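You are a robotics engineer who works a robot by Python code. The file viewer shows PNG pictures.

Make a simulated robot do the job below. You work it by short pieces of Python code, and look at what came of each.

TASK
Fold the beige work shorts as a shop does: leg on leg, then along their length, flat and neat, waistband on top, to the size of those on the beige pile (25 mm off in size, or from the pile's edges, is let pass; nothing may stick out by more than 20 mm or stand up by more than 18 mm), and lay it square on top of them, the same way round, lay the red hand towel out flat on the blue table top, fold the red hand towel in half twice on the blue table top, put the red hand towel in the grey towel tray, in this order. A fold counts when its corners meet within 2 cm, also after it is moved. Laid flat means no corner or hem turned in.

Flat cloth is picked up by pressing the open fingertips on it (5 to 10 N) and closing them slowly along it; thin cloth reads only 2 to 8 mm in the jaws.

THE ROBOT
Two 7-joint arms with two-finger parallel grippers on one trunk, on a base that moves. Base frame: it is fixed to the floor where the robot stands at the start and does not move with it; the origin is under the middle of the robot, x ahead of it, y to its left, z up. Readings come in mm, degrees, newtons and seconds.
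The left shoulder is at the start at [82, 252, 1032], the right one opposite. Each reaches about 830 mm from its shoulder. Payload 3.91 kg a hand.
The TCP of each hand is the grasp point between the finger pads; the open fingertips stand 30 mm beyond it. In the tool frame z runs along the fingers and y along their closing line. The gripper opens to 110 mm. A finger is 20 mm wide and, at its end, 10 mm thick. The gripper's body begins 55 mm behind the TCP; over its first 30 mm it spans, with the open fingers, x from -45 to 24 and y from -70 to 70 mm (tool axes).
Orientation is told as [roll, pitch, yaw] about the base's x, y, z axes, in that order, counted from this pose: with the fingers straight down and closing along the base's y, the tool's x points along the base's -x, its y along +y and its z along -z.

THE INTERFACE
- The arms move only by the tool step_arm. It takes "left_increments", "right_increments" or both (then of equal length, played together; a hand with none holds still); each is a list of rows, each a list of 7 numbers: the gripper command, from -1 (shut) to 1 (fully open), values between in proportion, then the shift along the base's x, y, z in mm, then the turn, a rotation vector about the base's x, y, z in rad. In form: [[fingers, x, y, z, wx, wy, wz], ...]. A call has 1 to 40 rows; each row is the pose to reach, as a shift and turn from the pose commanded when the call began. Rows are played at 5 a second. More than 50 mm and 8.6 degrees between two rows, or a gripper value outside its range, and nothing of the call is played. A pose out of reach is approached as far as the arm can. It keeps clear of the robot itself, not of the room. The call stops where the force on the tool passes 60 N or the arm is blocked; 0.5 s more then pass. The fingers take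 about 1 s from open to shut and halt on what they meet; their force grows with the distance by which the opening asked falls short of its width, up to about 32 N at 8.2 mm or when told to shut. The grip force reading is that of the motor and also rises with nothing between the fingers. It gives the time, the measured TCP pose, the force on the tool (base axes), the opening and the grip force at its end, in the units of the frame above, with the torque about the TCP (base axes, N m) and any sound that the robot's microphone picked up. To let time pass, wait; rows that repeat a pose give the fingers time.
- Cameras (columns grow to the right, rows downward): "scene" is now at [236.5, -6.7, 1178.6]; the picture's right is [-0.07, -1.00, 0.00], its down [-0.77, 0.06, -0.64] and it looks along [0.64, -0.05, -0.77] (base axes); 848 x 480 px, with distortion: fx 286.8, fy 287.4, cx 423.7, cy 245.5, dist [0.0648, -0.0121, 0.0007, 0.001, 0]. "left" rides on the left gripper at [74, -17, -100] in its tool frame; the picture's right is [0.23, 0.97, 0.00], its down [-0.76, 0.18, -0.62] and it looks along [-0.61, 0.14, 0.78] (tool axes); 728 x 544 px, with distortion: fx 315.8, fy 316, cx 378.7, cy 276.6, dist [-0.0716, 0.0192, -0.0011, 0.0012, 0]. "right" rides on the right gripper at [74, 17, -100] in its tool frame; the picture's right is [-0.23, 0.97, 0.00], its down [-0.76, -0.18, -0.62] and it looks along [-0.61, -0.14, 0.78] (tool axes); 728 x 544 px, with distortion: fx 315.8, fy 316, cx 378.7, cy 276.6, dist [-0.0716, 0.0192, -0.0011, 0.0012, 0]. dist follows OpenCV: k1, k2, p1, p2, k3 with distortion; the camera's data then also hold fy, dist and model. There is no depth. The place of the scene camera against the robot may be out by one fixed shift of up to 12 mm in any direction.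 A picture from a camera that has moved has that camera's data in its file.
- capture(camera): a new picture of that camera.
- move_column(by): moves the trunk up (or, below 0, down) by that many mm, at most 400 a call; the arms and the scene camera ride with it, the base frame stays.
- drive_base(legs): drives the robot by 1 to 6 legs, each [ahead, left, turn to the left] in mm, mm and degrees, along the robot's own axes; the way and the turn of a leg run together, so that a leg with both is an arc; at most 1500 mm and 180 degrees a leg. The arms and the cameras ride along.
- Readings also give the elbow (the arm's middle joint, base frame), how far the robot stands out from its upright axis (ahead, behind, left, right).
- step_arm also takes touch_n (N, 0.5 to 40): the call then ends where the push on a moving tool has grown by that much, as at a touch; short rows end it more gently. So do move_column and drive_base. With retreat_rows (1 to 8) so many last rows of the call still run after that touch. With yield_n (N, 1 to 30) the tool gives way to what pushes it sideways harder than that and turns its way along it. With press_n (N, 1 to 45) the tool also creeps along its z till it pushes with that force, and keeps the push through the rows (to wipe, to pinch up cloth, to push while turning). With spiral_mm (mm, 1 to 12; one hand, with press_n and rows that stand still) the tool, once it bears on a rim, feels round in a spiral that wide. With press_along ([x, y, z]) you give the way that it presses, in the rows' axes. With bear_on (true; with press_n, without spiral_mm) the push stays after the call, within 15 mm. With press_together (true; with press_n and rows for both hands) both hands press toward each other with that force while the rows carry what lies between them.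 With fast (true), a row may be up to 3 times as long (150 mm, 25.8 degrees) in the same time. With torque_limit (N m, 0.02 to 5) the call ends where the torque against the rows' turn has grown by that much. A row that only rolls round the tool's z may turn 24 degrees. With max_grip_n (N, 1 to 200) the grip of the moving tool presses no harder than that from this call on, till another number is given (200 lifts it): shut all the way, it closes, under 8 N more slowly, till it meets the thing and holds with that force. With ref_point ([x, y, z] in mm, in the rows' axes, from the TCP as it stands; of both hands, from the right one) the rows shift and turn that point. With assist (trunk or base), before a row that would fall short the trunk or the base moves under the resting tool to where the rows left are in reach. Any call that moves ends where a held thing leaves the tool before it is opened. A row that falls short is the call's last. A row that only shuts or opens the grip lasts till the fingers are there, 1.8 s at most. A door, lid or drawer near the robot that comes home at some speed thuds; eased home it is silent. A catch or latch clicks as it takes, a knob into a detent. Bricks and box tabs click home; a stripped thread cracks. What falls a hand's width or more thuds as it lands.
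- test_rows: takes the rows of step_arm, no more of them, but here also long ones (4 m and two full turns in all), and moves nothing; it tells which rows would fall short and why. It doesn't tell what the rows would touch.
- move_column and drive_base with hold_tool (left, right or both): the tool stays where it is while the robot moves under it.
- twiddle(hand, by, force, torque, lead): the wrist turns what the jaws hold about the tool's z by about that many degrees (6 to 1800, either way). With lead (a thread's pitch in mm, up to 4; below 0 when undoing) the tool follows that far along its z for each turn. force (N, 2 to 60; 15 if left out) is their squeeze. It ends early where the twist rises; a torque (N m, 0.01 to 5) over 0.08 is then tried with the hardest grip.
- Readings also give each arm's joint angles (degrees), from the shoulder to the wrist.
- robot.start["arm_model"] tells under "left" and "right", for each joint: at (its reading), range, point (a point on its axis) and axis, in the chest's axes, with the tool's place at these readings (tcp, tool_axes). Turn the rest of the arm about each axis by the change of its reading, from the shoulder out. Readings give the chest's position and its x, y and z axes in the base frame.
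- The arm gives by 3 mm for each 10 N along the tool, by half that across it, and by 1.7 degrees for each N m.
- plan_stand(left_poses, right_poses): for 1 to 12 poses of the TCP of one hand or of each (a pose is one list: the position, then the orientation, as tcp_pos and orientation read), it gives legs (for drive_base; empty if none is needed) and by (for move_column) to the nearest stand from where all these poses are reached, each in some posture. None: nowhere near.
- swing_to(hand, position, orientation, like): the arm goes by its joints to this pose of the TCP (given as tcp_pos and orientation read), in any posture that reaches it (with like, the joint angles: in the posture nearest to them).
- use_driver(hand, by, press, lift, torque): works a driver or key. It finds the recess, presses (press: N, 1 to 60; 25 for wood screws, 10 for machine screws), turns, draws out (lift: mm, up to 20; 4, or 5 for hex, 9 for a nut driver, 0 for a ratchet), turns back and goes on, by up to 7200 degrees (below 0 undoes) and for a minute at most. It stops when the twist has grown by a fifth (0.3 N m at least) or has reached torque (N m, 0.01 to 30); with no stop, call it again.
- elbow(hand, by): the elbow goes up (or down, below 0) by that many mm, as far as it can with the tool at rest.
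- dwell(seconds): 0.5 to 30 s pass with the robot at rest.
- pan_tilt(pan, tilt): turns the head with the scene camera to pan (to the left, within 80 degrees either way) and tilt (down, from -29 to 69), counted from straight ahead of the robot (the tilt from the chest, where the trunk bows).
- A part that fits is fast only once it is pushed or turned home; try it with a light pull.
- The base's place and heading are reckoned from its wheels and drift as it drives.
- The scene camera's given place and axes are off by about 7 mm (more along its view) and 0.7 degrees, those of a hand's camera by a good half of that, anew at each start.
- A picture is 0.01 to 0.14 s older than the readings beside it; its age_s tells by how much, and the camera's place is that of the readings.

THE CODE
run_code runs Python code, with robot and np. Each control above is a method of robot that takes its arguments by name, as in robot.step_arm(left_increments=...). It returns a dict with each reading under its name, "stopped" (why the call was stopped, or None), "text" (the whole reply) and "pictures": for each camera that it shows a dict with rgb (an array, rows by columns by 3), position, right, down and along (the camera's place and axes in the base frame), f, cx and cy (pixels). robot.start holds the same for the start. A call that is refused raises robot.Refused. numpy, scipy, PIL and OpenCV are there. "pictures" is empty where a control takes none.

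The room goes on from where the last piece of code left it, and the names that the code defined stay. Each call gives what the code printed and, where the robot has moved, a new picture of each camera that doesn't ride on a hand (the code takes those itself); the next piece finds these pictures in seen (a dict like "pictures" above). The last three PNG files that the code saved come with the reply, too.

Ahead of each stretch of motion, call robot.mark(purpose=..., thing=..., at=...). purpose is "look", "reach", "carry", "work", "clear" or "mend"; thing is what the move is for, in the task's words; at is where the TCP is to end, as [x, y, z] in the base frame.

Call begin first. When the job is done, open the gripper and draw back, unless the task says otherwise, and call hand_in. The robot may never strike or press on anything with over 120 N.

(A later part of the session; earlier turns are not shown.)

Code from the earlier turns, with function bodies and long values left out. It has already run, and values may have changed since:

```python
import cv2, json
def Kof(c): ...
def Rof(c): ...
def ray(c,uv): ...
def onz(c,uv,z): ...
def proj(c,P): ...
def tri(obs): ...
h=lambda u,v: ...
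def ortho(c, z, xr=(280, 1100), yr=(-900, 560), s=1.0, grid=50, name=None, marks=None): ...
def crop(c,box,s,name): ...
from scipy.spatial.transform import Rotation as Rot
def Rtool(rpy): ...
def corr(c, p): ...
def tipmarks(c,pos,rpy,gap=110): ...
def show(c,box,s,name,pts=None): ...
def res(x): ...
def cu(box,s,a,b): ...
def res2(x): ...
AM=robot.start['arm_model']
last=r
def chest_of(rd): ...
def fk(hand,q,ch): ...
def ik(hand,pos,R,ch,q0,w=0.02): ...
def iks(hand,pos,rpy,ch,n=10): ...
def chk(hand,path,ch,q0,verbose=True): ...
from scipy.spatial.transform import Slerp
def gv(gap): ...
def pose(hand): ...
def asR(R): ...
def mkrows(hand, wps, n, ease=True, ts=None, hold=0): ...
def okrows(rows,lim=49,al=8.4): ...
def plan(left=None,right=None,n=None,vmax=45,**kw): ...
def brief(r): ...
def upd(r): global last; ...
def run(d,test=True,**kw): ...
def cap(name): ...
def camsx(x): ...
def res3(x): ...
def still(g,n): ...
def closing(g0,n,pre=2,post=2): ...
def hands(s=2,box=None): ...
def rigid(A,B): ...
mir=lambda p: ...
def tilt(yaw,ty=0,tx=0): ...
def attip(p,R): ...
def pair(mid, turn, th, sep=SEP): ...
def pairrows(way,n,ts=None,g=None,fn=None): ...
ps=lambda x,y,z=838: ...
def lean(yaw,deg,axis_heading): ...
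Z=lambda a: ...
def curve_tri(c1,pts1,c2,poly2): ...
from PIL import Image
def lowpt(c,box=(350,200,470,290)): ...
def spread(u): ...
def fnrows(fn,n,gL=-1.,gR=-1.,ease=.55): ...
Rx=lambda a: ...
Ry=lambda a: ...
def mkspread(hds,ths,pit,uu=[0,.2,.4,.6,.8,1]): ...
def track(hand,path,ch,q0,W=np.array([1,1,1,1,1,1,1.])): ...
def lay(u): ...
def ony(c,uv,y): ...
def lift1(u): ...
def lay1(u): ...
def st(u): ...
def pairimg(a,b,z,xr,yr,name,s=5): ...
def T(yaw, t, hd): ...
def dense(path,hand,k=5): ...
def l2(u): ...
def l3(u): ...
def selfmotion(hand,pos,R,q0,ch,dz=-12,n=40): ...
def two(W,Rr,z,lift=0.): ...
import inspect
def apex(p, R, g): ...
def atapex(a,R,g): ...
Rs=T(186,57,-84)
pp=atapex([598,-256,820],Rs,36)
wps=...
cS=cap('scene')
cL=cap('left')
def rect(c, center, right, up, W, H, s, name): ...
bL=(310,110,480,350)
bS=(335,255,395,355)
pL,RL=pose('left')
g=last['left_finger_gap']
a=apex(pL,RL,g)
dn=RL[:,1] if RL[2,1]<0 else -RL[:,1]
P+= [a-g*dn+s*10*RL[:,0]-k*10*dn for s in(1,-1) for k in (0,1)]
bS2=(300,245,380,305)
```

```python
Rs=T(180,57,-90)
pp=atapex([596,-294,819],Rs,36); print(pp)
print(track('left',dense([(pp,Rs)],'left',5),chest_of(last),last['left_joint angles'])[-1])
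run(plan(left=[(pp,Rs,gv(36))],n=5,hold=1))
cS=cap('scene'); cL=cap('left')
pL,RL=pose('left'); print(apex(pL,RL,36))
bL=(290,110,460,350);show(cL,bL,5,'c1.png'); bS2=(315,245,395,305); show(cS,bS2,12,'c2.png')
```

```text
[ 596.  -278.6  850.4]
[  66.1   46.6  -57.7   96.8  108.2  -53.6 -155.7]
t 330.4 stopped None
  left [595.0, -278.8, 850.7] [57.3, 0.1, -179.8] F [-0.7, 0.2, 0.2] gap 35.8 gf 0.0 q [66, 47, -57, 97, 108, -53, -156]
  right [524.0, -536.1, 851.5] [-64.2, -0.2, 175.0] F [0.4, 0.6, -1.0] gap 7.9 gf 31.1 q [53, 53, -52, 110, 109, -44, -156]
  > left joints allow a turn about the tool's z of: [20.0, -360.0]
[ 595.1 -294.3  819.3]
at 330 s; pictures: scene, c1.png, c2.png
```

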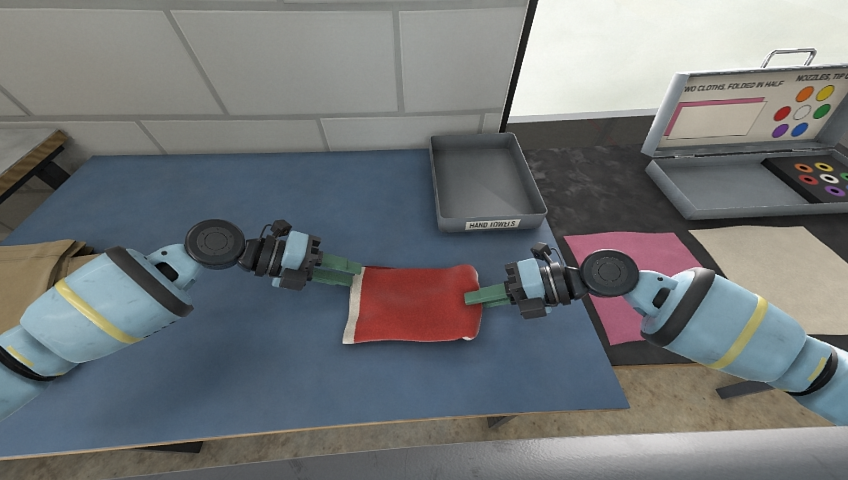

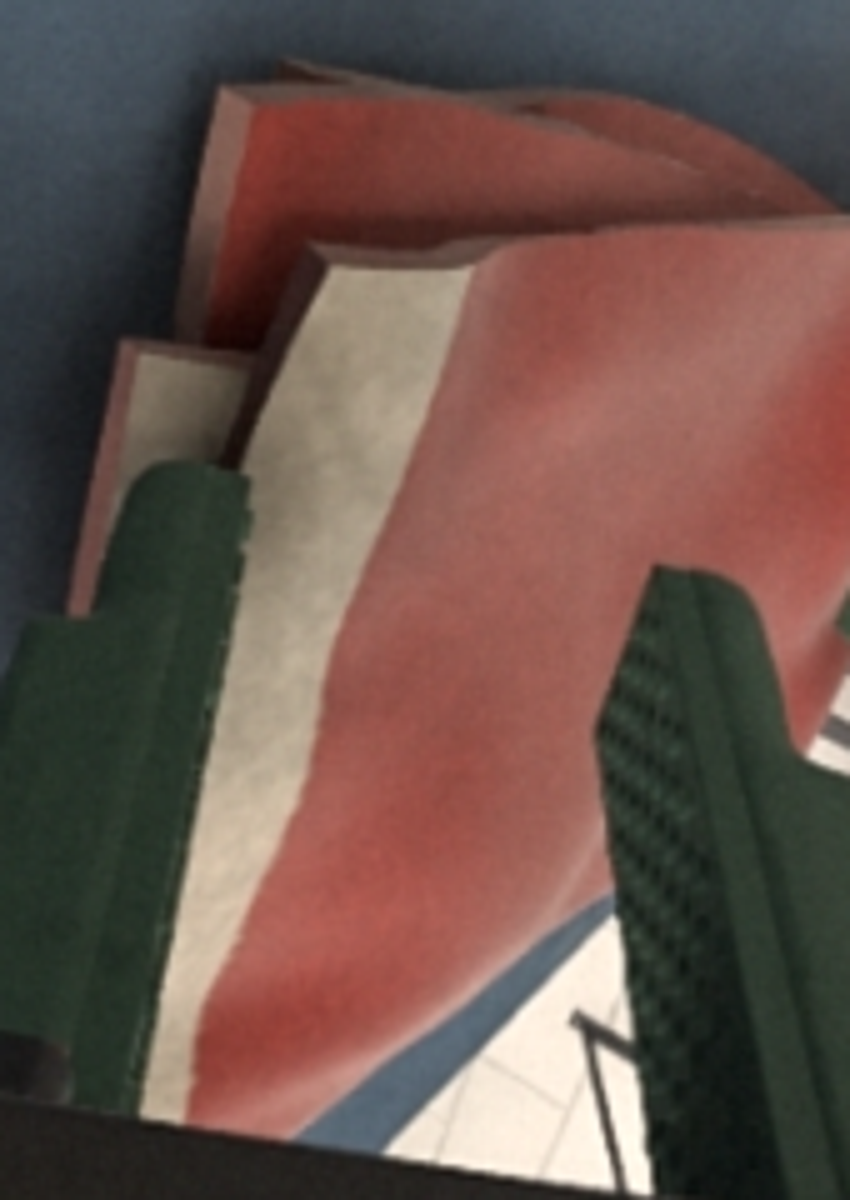

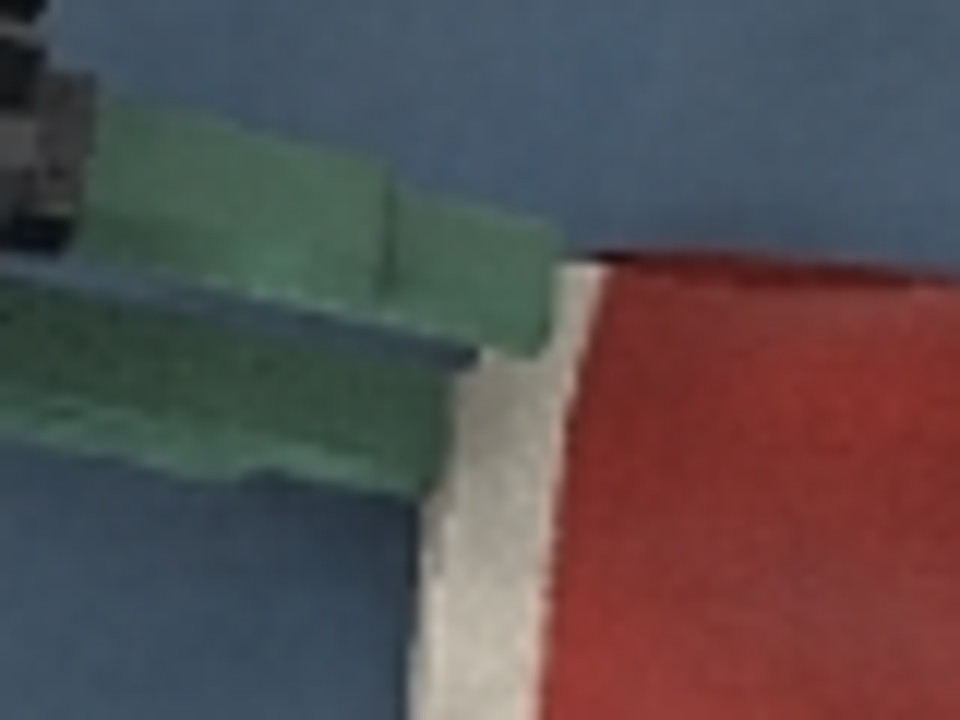

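```python
rows=[[gv(36),0,-0.15*k,-1.5*k,0,0,0] for k in range(1,9)]
run({'left_increments':rows},test=False,touch_n=2.0)
cS=cap('scene'); cL=cap('left')
pL,RL=pose('left'); print(apex(pL,RL,36))
show(cL,bL,5,'c1.png'); show(cS,bS2,12,'c2.png'); ortho(cL,806,(540,680),(-380,-260),6,10,'o.png')
```

```text
t 332.3 stopped None
  left [595.4, -278.9, 839.0] [57.3, 0.0, -179.7] F [-0.6, 0.6, 0.7] gap 35.8 gf 0.0 q [66, 46, -59, 96, 109, -52, -158]
  right [524.0, -536.0, 851.5] [-64.2, -0.2, 174.9] F [0.3, 0.5, -0.9] gap 7.9 gf 30.4 q [53, 53, -52, 110, 109, -44, -156]
  > left joints allow a turn about the tool's z of: [10.0, -360.0]
[ 595.5 -294.4  807.6]
at 332 s; pictures: scene, c1.png, c2.png, o.png
```

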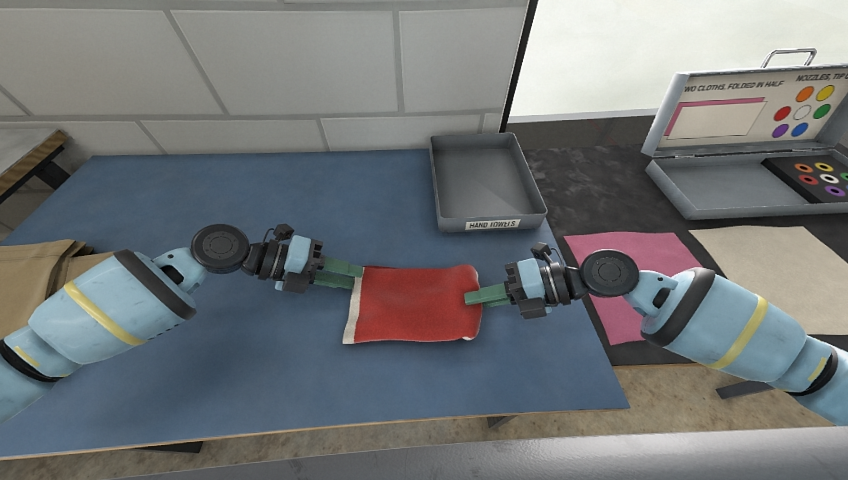

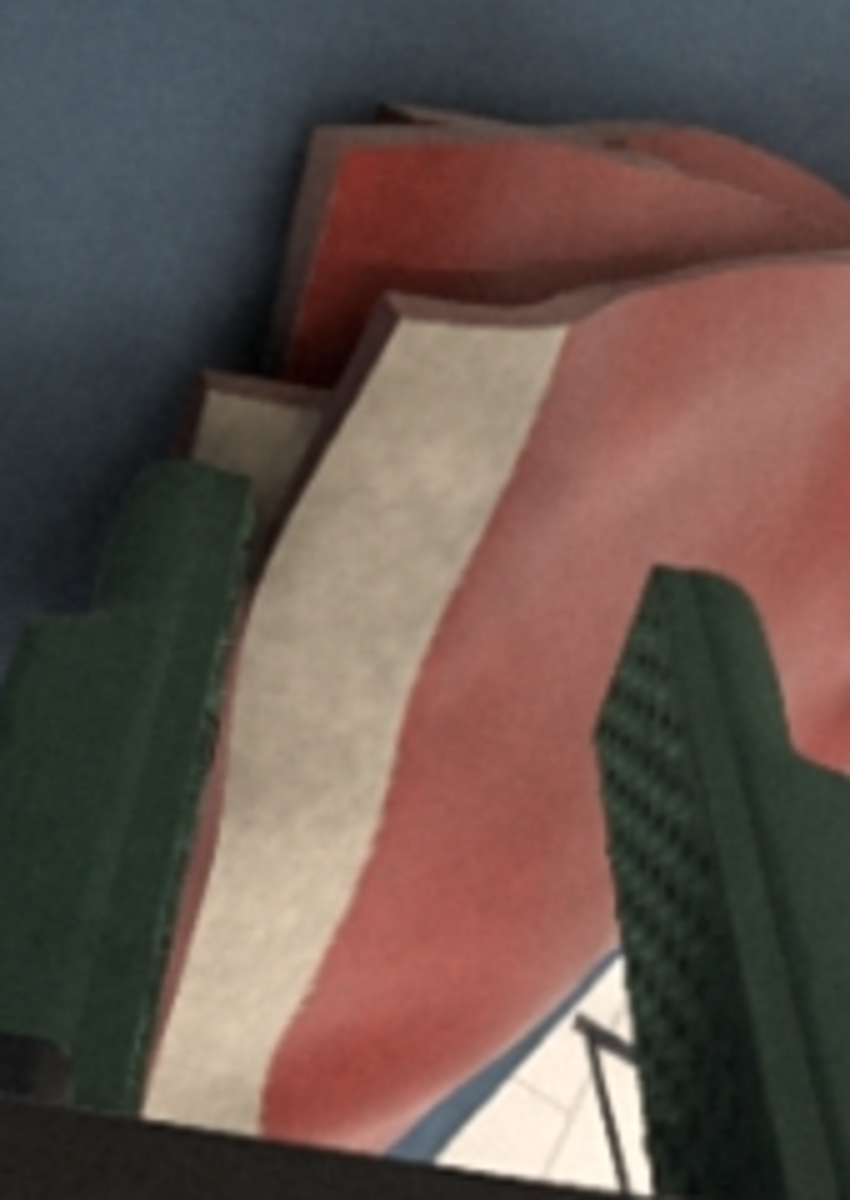

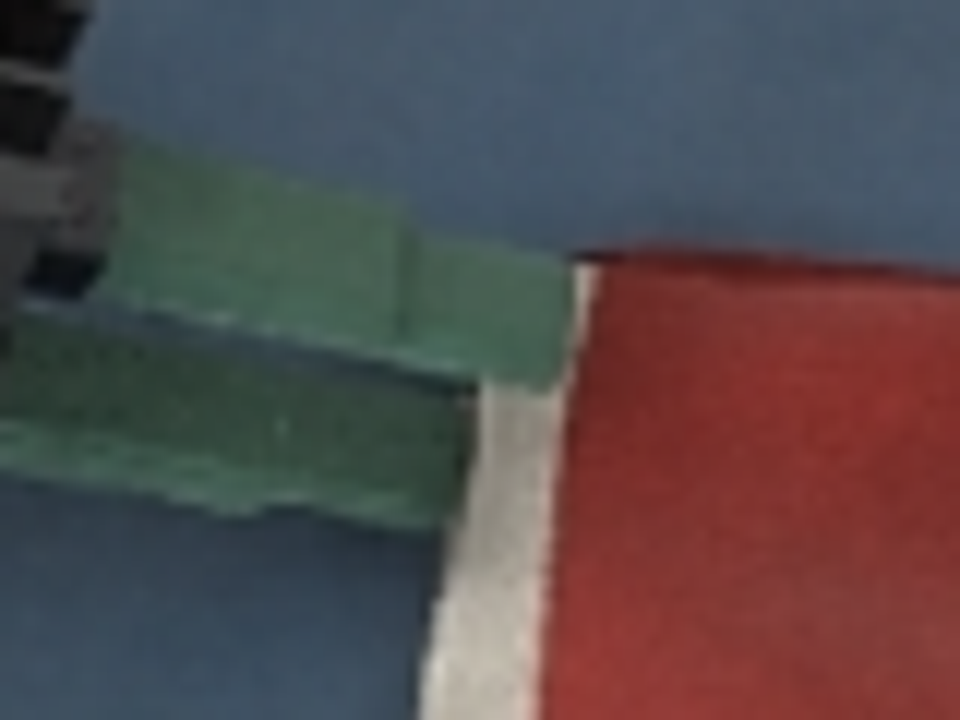

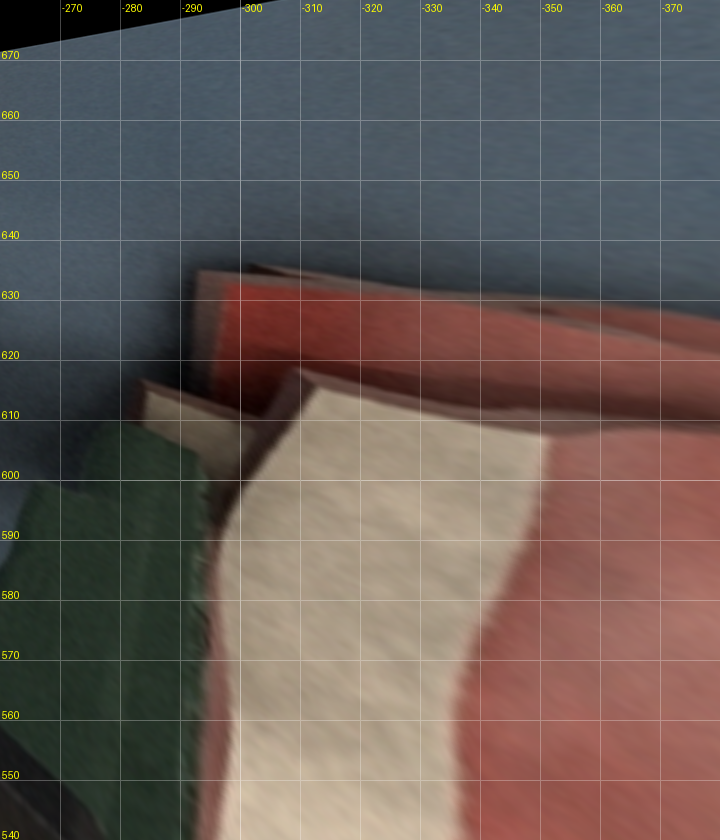

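```python
robot.mark(purpose='mend',thing='red hand towel: draw the white corner onto the red corner',at=[612.,-279.,837.5])
rows=[[gv(36),0,0,-0.9,0,0,0],[gv(36),0,0,-1.6,0,0,0],[gv(36),0,0,-1.6,0,0,0]]+[[gv(36),x,0,-1.6,0,0,0] for x in (1.5,3.5,6,8.5,10,10)]
run({'left_increments':rows},test=False)
cS=cap('scene'); cL=cap('left')
pL,RL=pose('left'); print(apex(pL,RL,36))
show(cL,bL,5,'c1.png'); ortho(cS,806,(400,720),(-620,-200),3,20,'c2.png'); ortho(cL,806,(540,680),(-380,-260),6,10,'o.png')
```

```text
t 334.2 stopped None
  left [602.9, -278.6, 837.8] [57.3, -0.3, -179.9] F [-4.8, 1.0, 4.5] gap 35.5 gf 0.0 q [66, 45, -58, 94, 109, -54, -158]
  right [523.4, -536.3, 851.4] [-64.2, -0.2, 174.9] F [0.3, 0.6, -1.0] gap 7.9 gf 31.2 q [53, 53, -52, 110, 109, -44, -156]
  > left joints allow a turn about the tool's z of: [10.0, -360.0]
[ 602.8 -294.1  806.4]
at 334 s; pictures: scene, c1.png, c2.png, o.png
```

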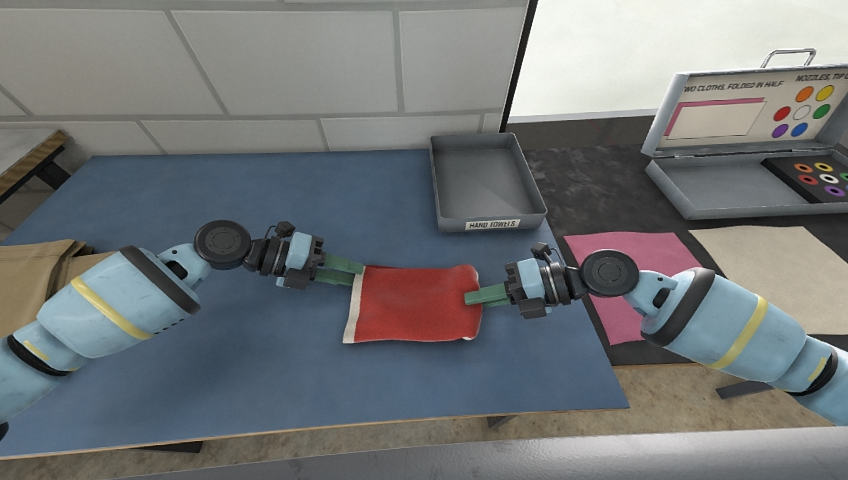

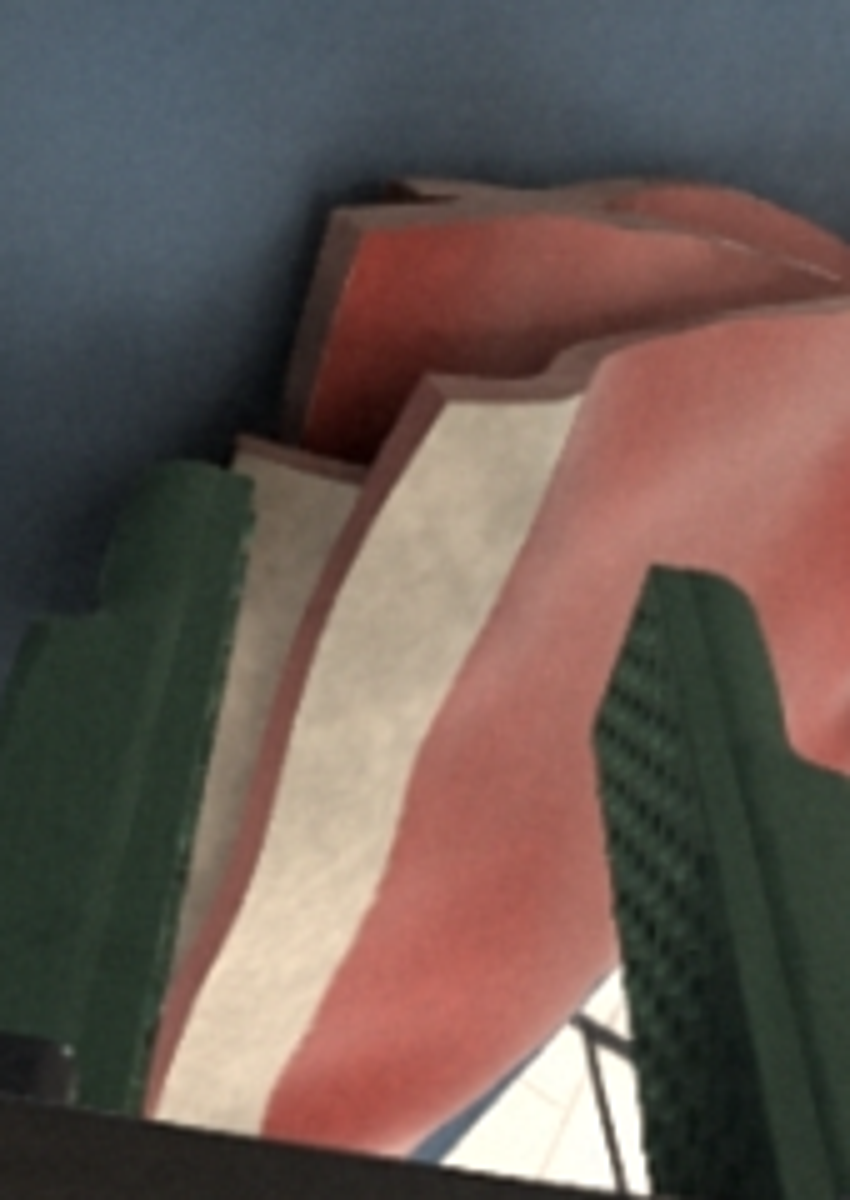

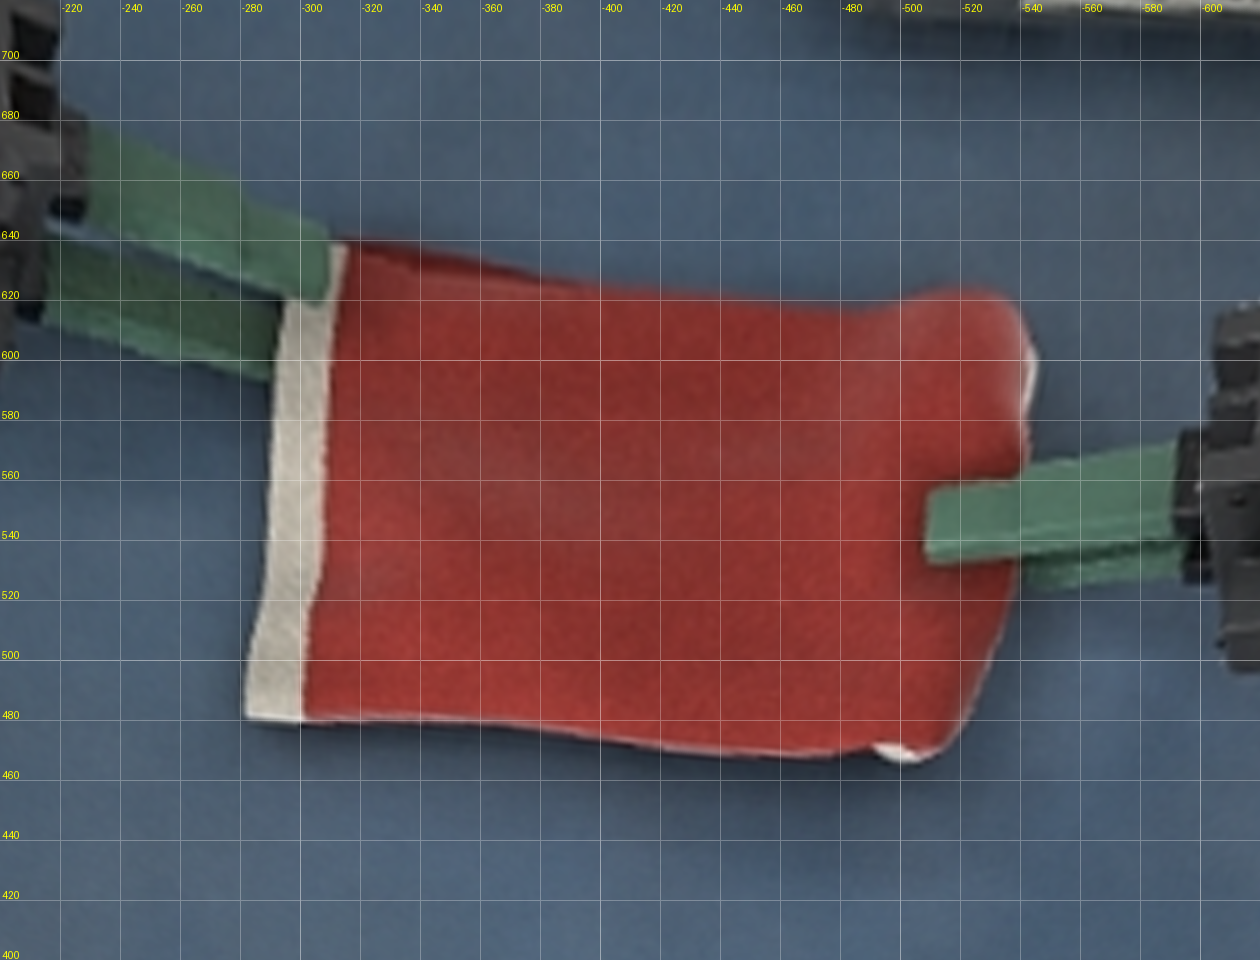

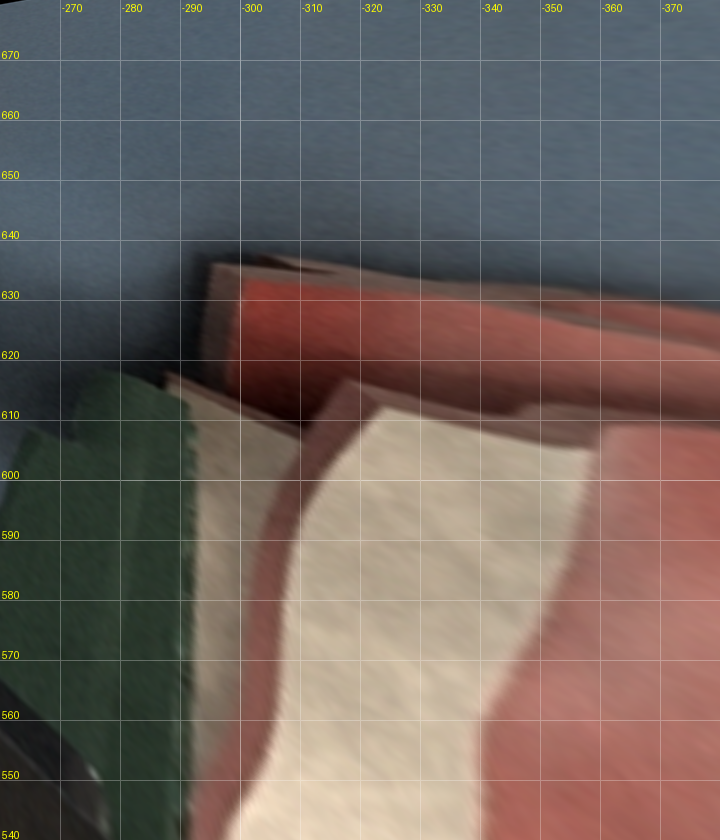

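```python
p1=atapex([596,-295,814],Rs,36); p2=atapex([593,-301,814.5],Rs,36)
run(plan(left=[(p1,Rs,gv(36)),(p2,Rs,gv(36))],n=5,hold=1),test=False)
pL,RL=pose('left'); print(apex(pL,RL,36))
cL=cap('left'); show(cL,bL,5,'c1.png'); ortho(cL,806,(540,680),(-380,-260),6,10,'o.png')
```

```text
t 335.7 stopped None
  left [595.8, -286.1, 845.0] [56.8, 0.4, -179.7] F [-0.8, 0.3, 0.2] gap 35.8 gf 0.1 q [66, 46, -59, 97, 107, -52, -155]
  right [523.9, -536.4, 851.2] [-64.2, -0.2, 174.9] F [0.2, 0.4, -1.0] gap 7.9 gf 30.7 q [53, 53, -52, 110, 109, -44, -156]
  > left joints allow a turn about the tool's z of: [20.0, -360.0]
[ 596.1 -301.3  813.5]
at 336 s; pictures: scene, c1.png, o.png
```

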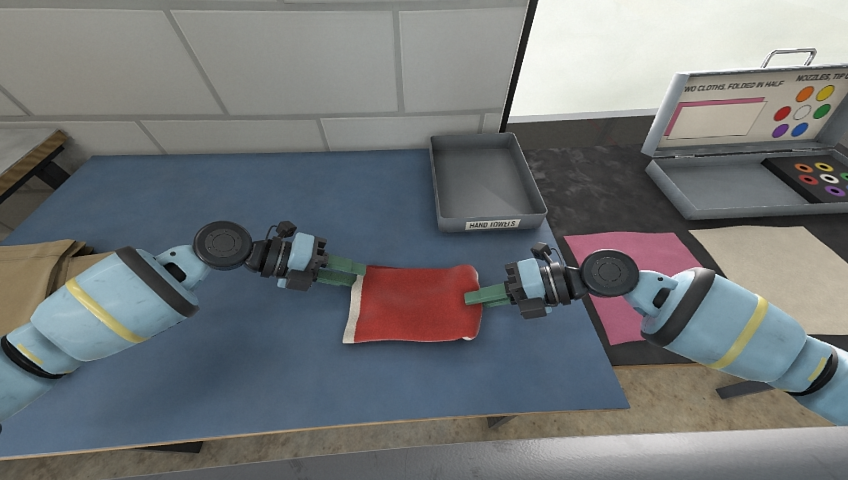

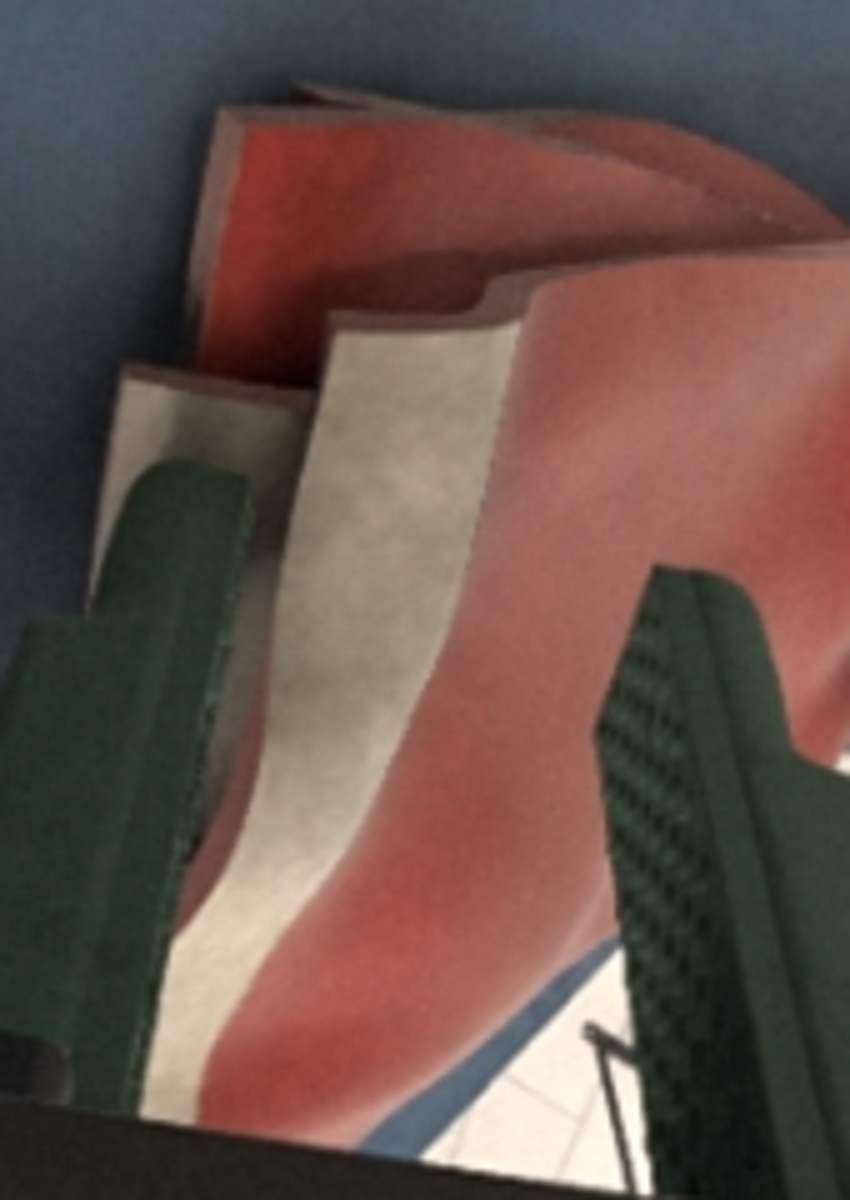

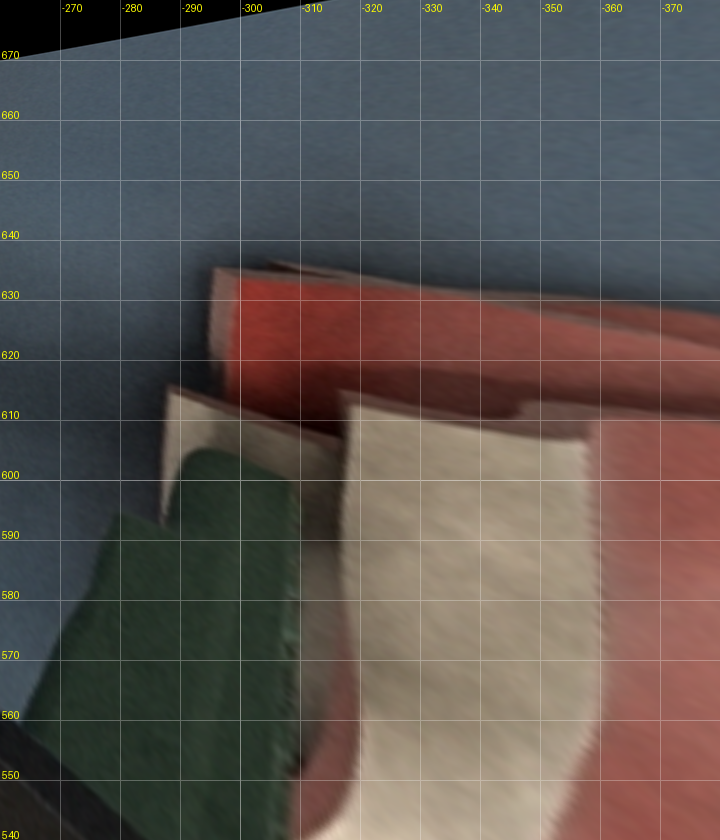

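```python
rows=[[gv(36),0,0,-1.0*k,0,0,0] for k in range(1,6)]+[[gv(36),0,0,-5.0,0,0,0]]*2
run({'left_increments':rows},test=False,touch_n=2.5)
cL=cap('left'); pL,RL=pose('left'); print(apex(pL,RL,36))
show(cL,bL,5,'c1.png'); ortho(cL,806,(540,680),(-380,-260),6,10,'o.png')
```

```text
t 337.5 stopped stopped in row 7 (left hand): the force on the tool changed by as much as was asked; the commanded pose now lies on the row's line, as far along as the tool got
  left [595.6, -286.4, 841.4] [56.8, 0.4, -179.7] F [-0.6, 0.6, 2.0] gap 35.6 gf 0.1 q [66, 46, -59, 96, 107, -52, -156]
  right [523.8, -536.4, 851.2] [-64.2, -0.2, 174.9] F [0.3, 0.4, -0.9] gap 7.9 gf 30.7 q [53, 53, -52, 110, 109, -44, -156]
  > left joints allow a turn about the tool's z of: [10.0, -360.0]
  > stopped in row 7 (left hand): the force on the tool changed by as much as was asked; the commanded pose now lies on the row's line, as far along as the tool got
[ 595.9 -301.6  809.9]
at 338 s; pictures: scene, c1.png, o.png
```

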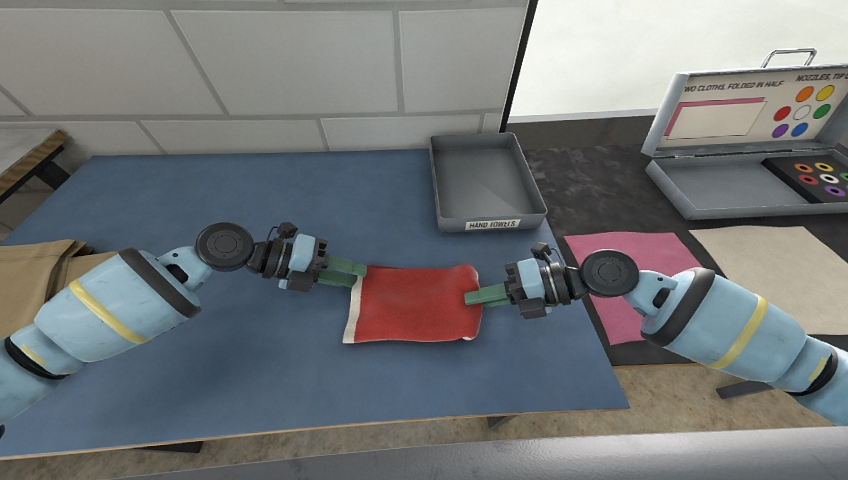

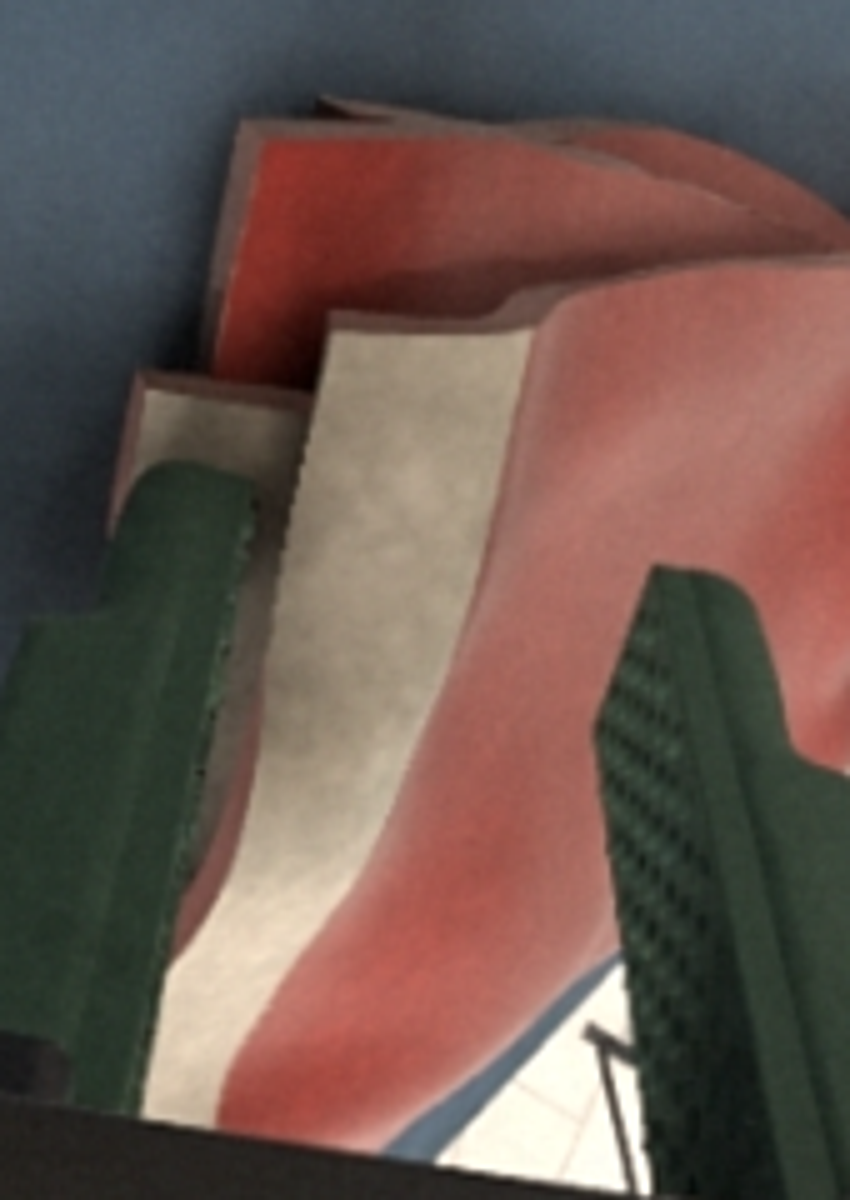

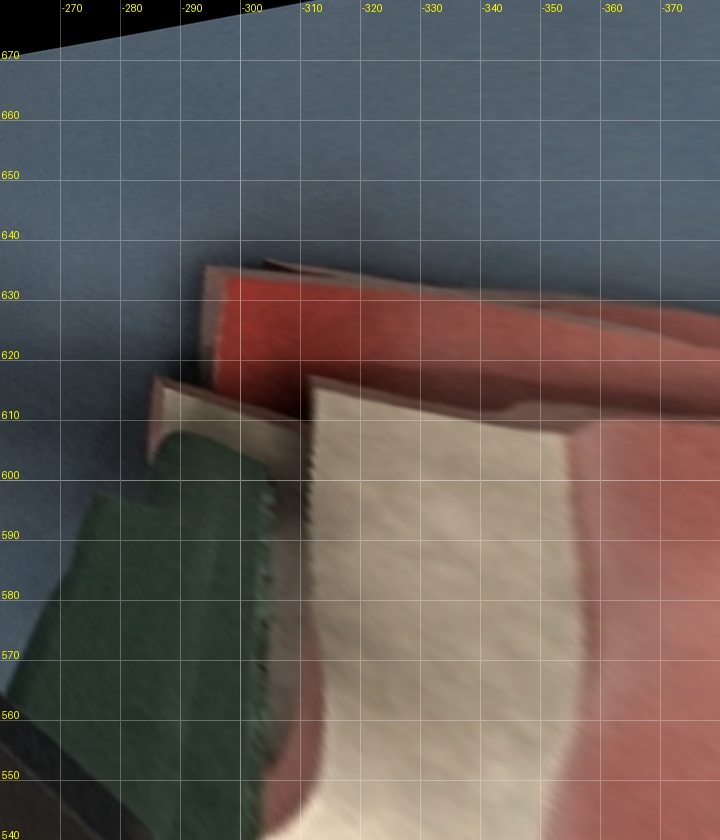

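```python
rows=[[gv(36),x,0,-0.4,0,0,0] for x in (1,3,6,9,11,12,12)]
run({'left_increments':rows},test=False)
cS=cap('scene'); cL=cap('left'); pL,RL=pose('left'); print(apex(pL,RL,36))
show(cL,bL,5,'c1.png'); ortho(cS,806,(400,720),(-620,-200),3,20,'c2.png'); ortho(cL,806,(540,680),(-380,-260),6,10,'o.png')
```

```text
t 339.1 stopped None
  left [607.4, -286.6, 841.0] [56.9, 0.3, -179.8] F [-1.7, 0.4, 2.8] gap 35.6 gf 0.1 q [67, 44, -58, 94, 108, -54, -157]
  right [523.7, -536.4, 851.3] [-64.2, -0.2, 174.9] F [0.1, 0.5, -0.9] gap 7.9 gf 30.9 q [53, 53, -52, 110, 109, -44, -156]
  > left joints allow a turn about the tool's z of: [10.0, -360.0]
[ 607.6 -301.9  809.5]
at 339 s; pictures: scene, c1.png, c2.png, o.png
```

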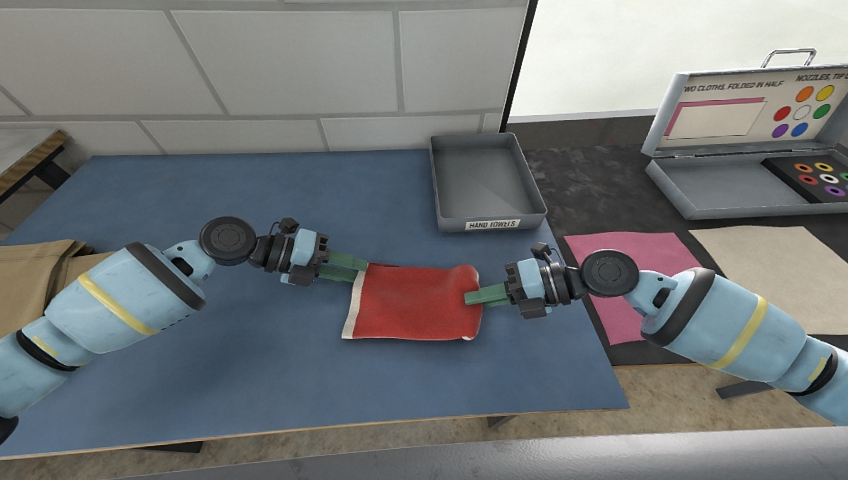

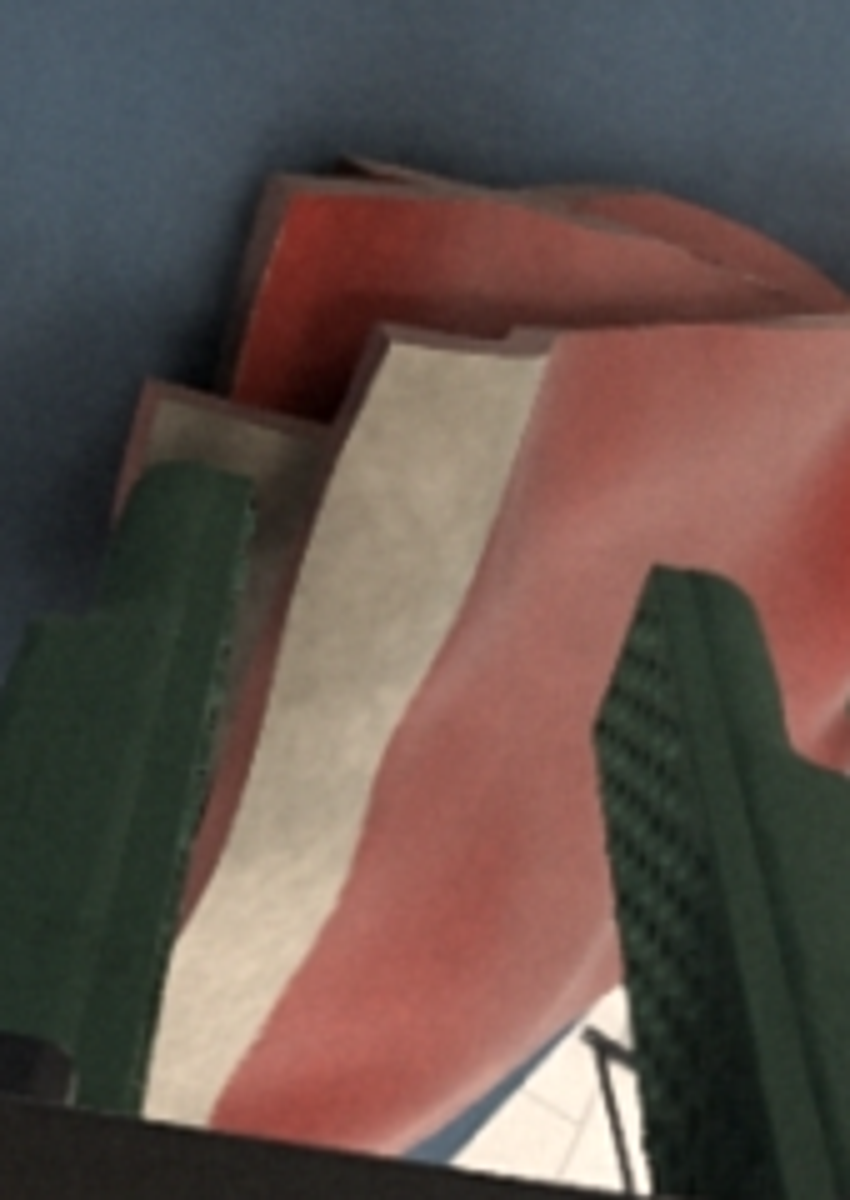

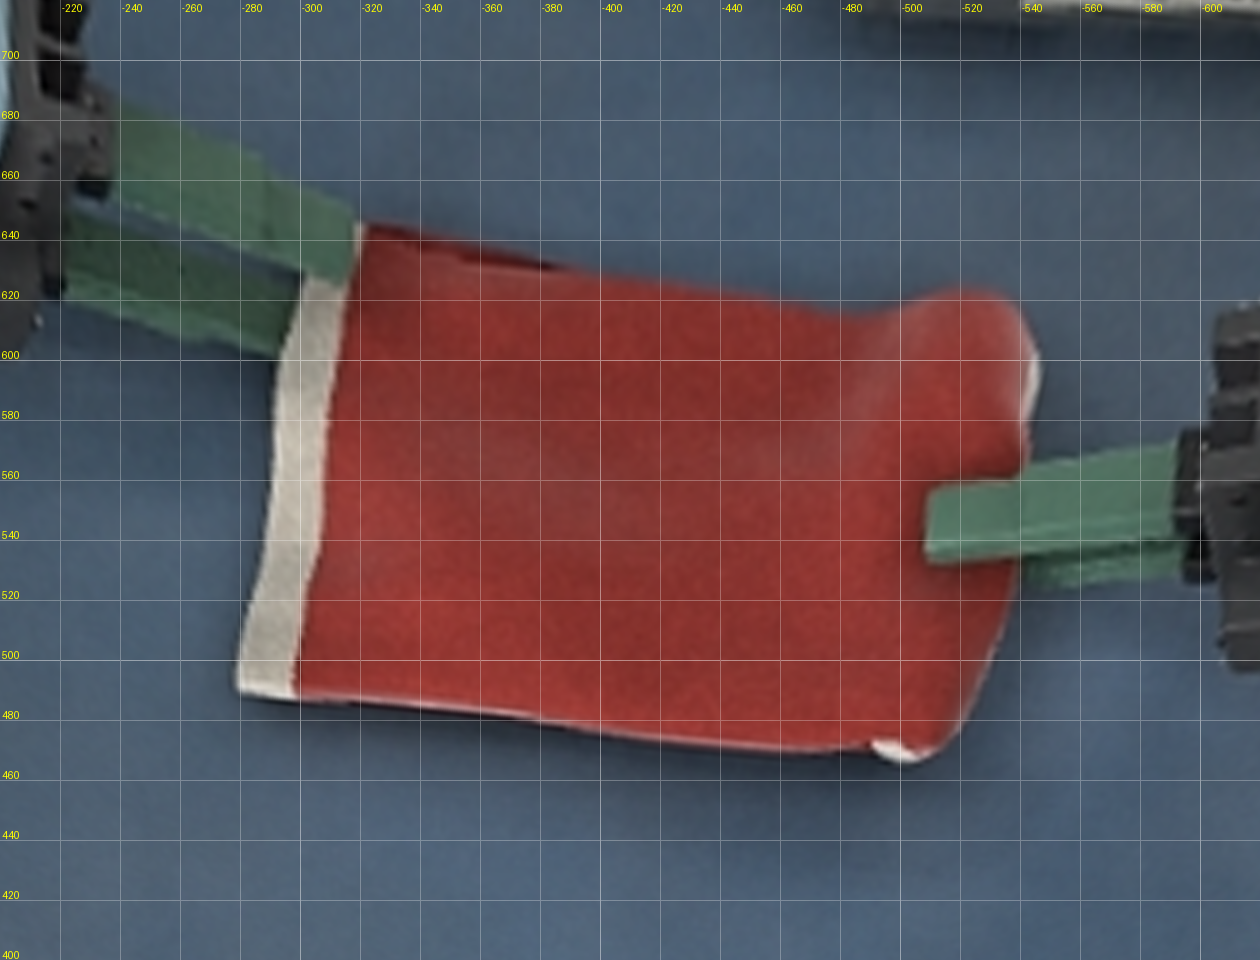

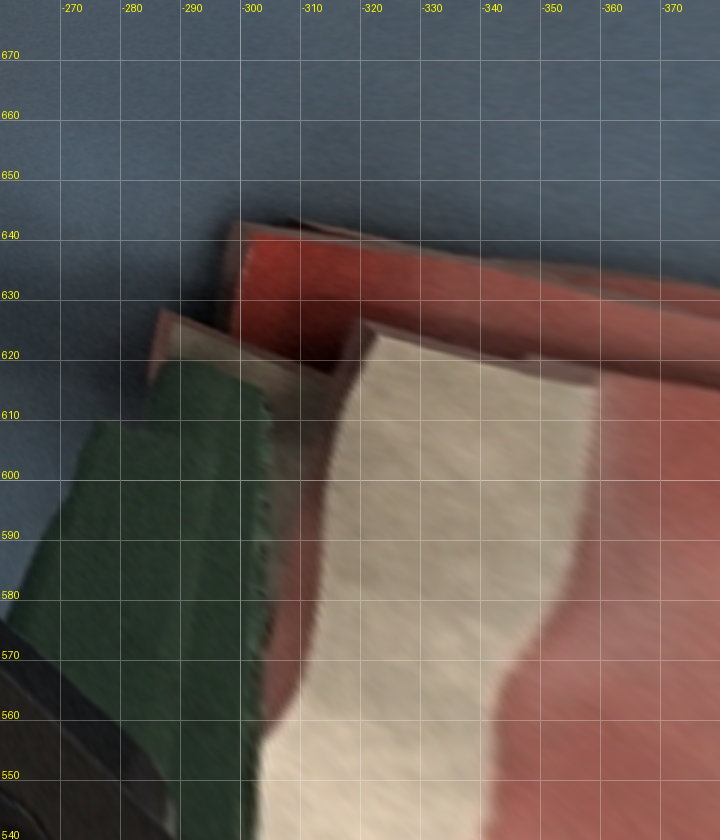

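```python
rows=[[gv(36),x,-0.25*x,0.1,0,0,0] for x in (1.5,4,7.5,11,13.5,15,15)]
run({'left_increments':rows},test=False)
cS=cap('scene'); cL=cap('left'); pL,RL=pose('left'); print(apex(pL,RL,36))
show(cL,bL,5,'c1.png'); ortho(cS,806,(400,720),(-620,-200),3,20,'c2.png'); ortho(cL,806,(540,680),(-380,-260),6,10,'o.png')
```

```text
t 340.7 stopped None
  left [622.3, -290.4, 841.5] [56.8, 0.3, -179.7] F [-1.1, 0.1, 1.2] gap 35.8 gf 0.0 q [68, 42, -58, 90, 108, -55, -158]
  right [523.8, -536.3, 851.2] [-64.2, -0.2, 174.9] F [0.3, 0.6, -0.9] gap 7.9 gf 31.0 q [53, 53, -52, 110, 109, -44, -156]
  > left joints allow a turn about the tool's z of: [10.0, -360.0]
[ 622.5 -305.6  810. ]
at 341 s; pictures: scene, c1.png, c2.png, o.png
```

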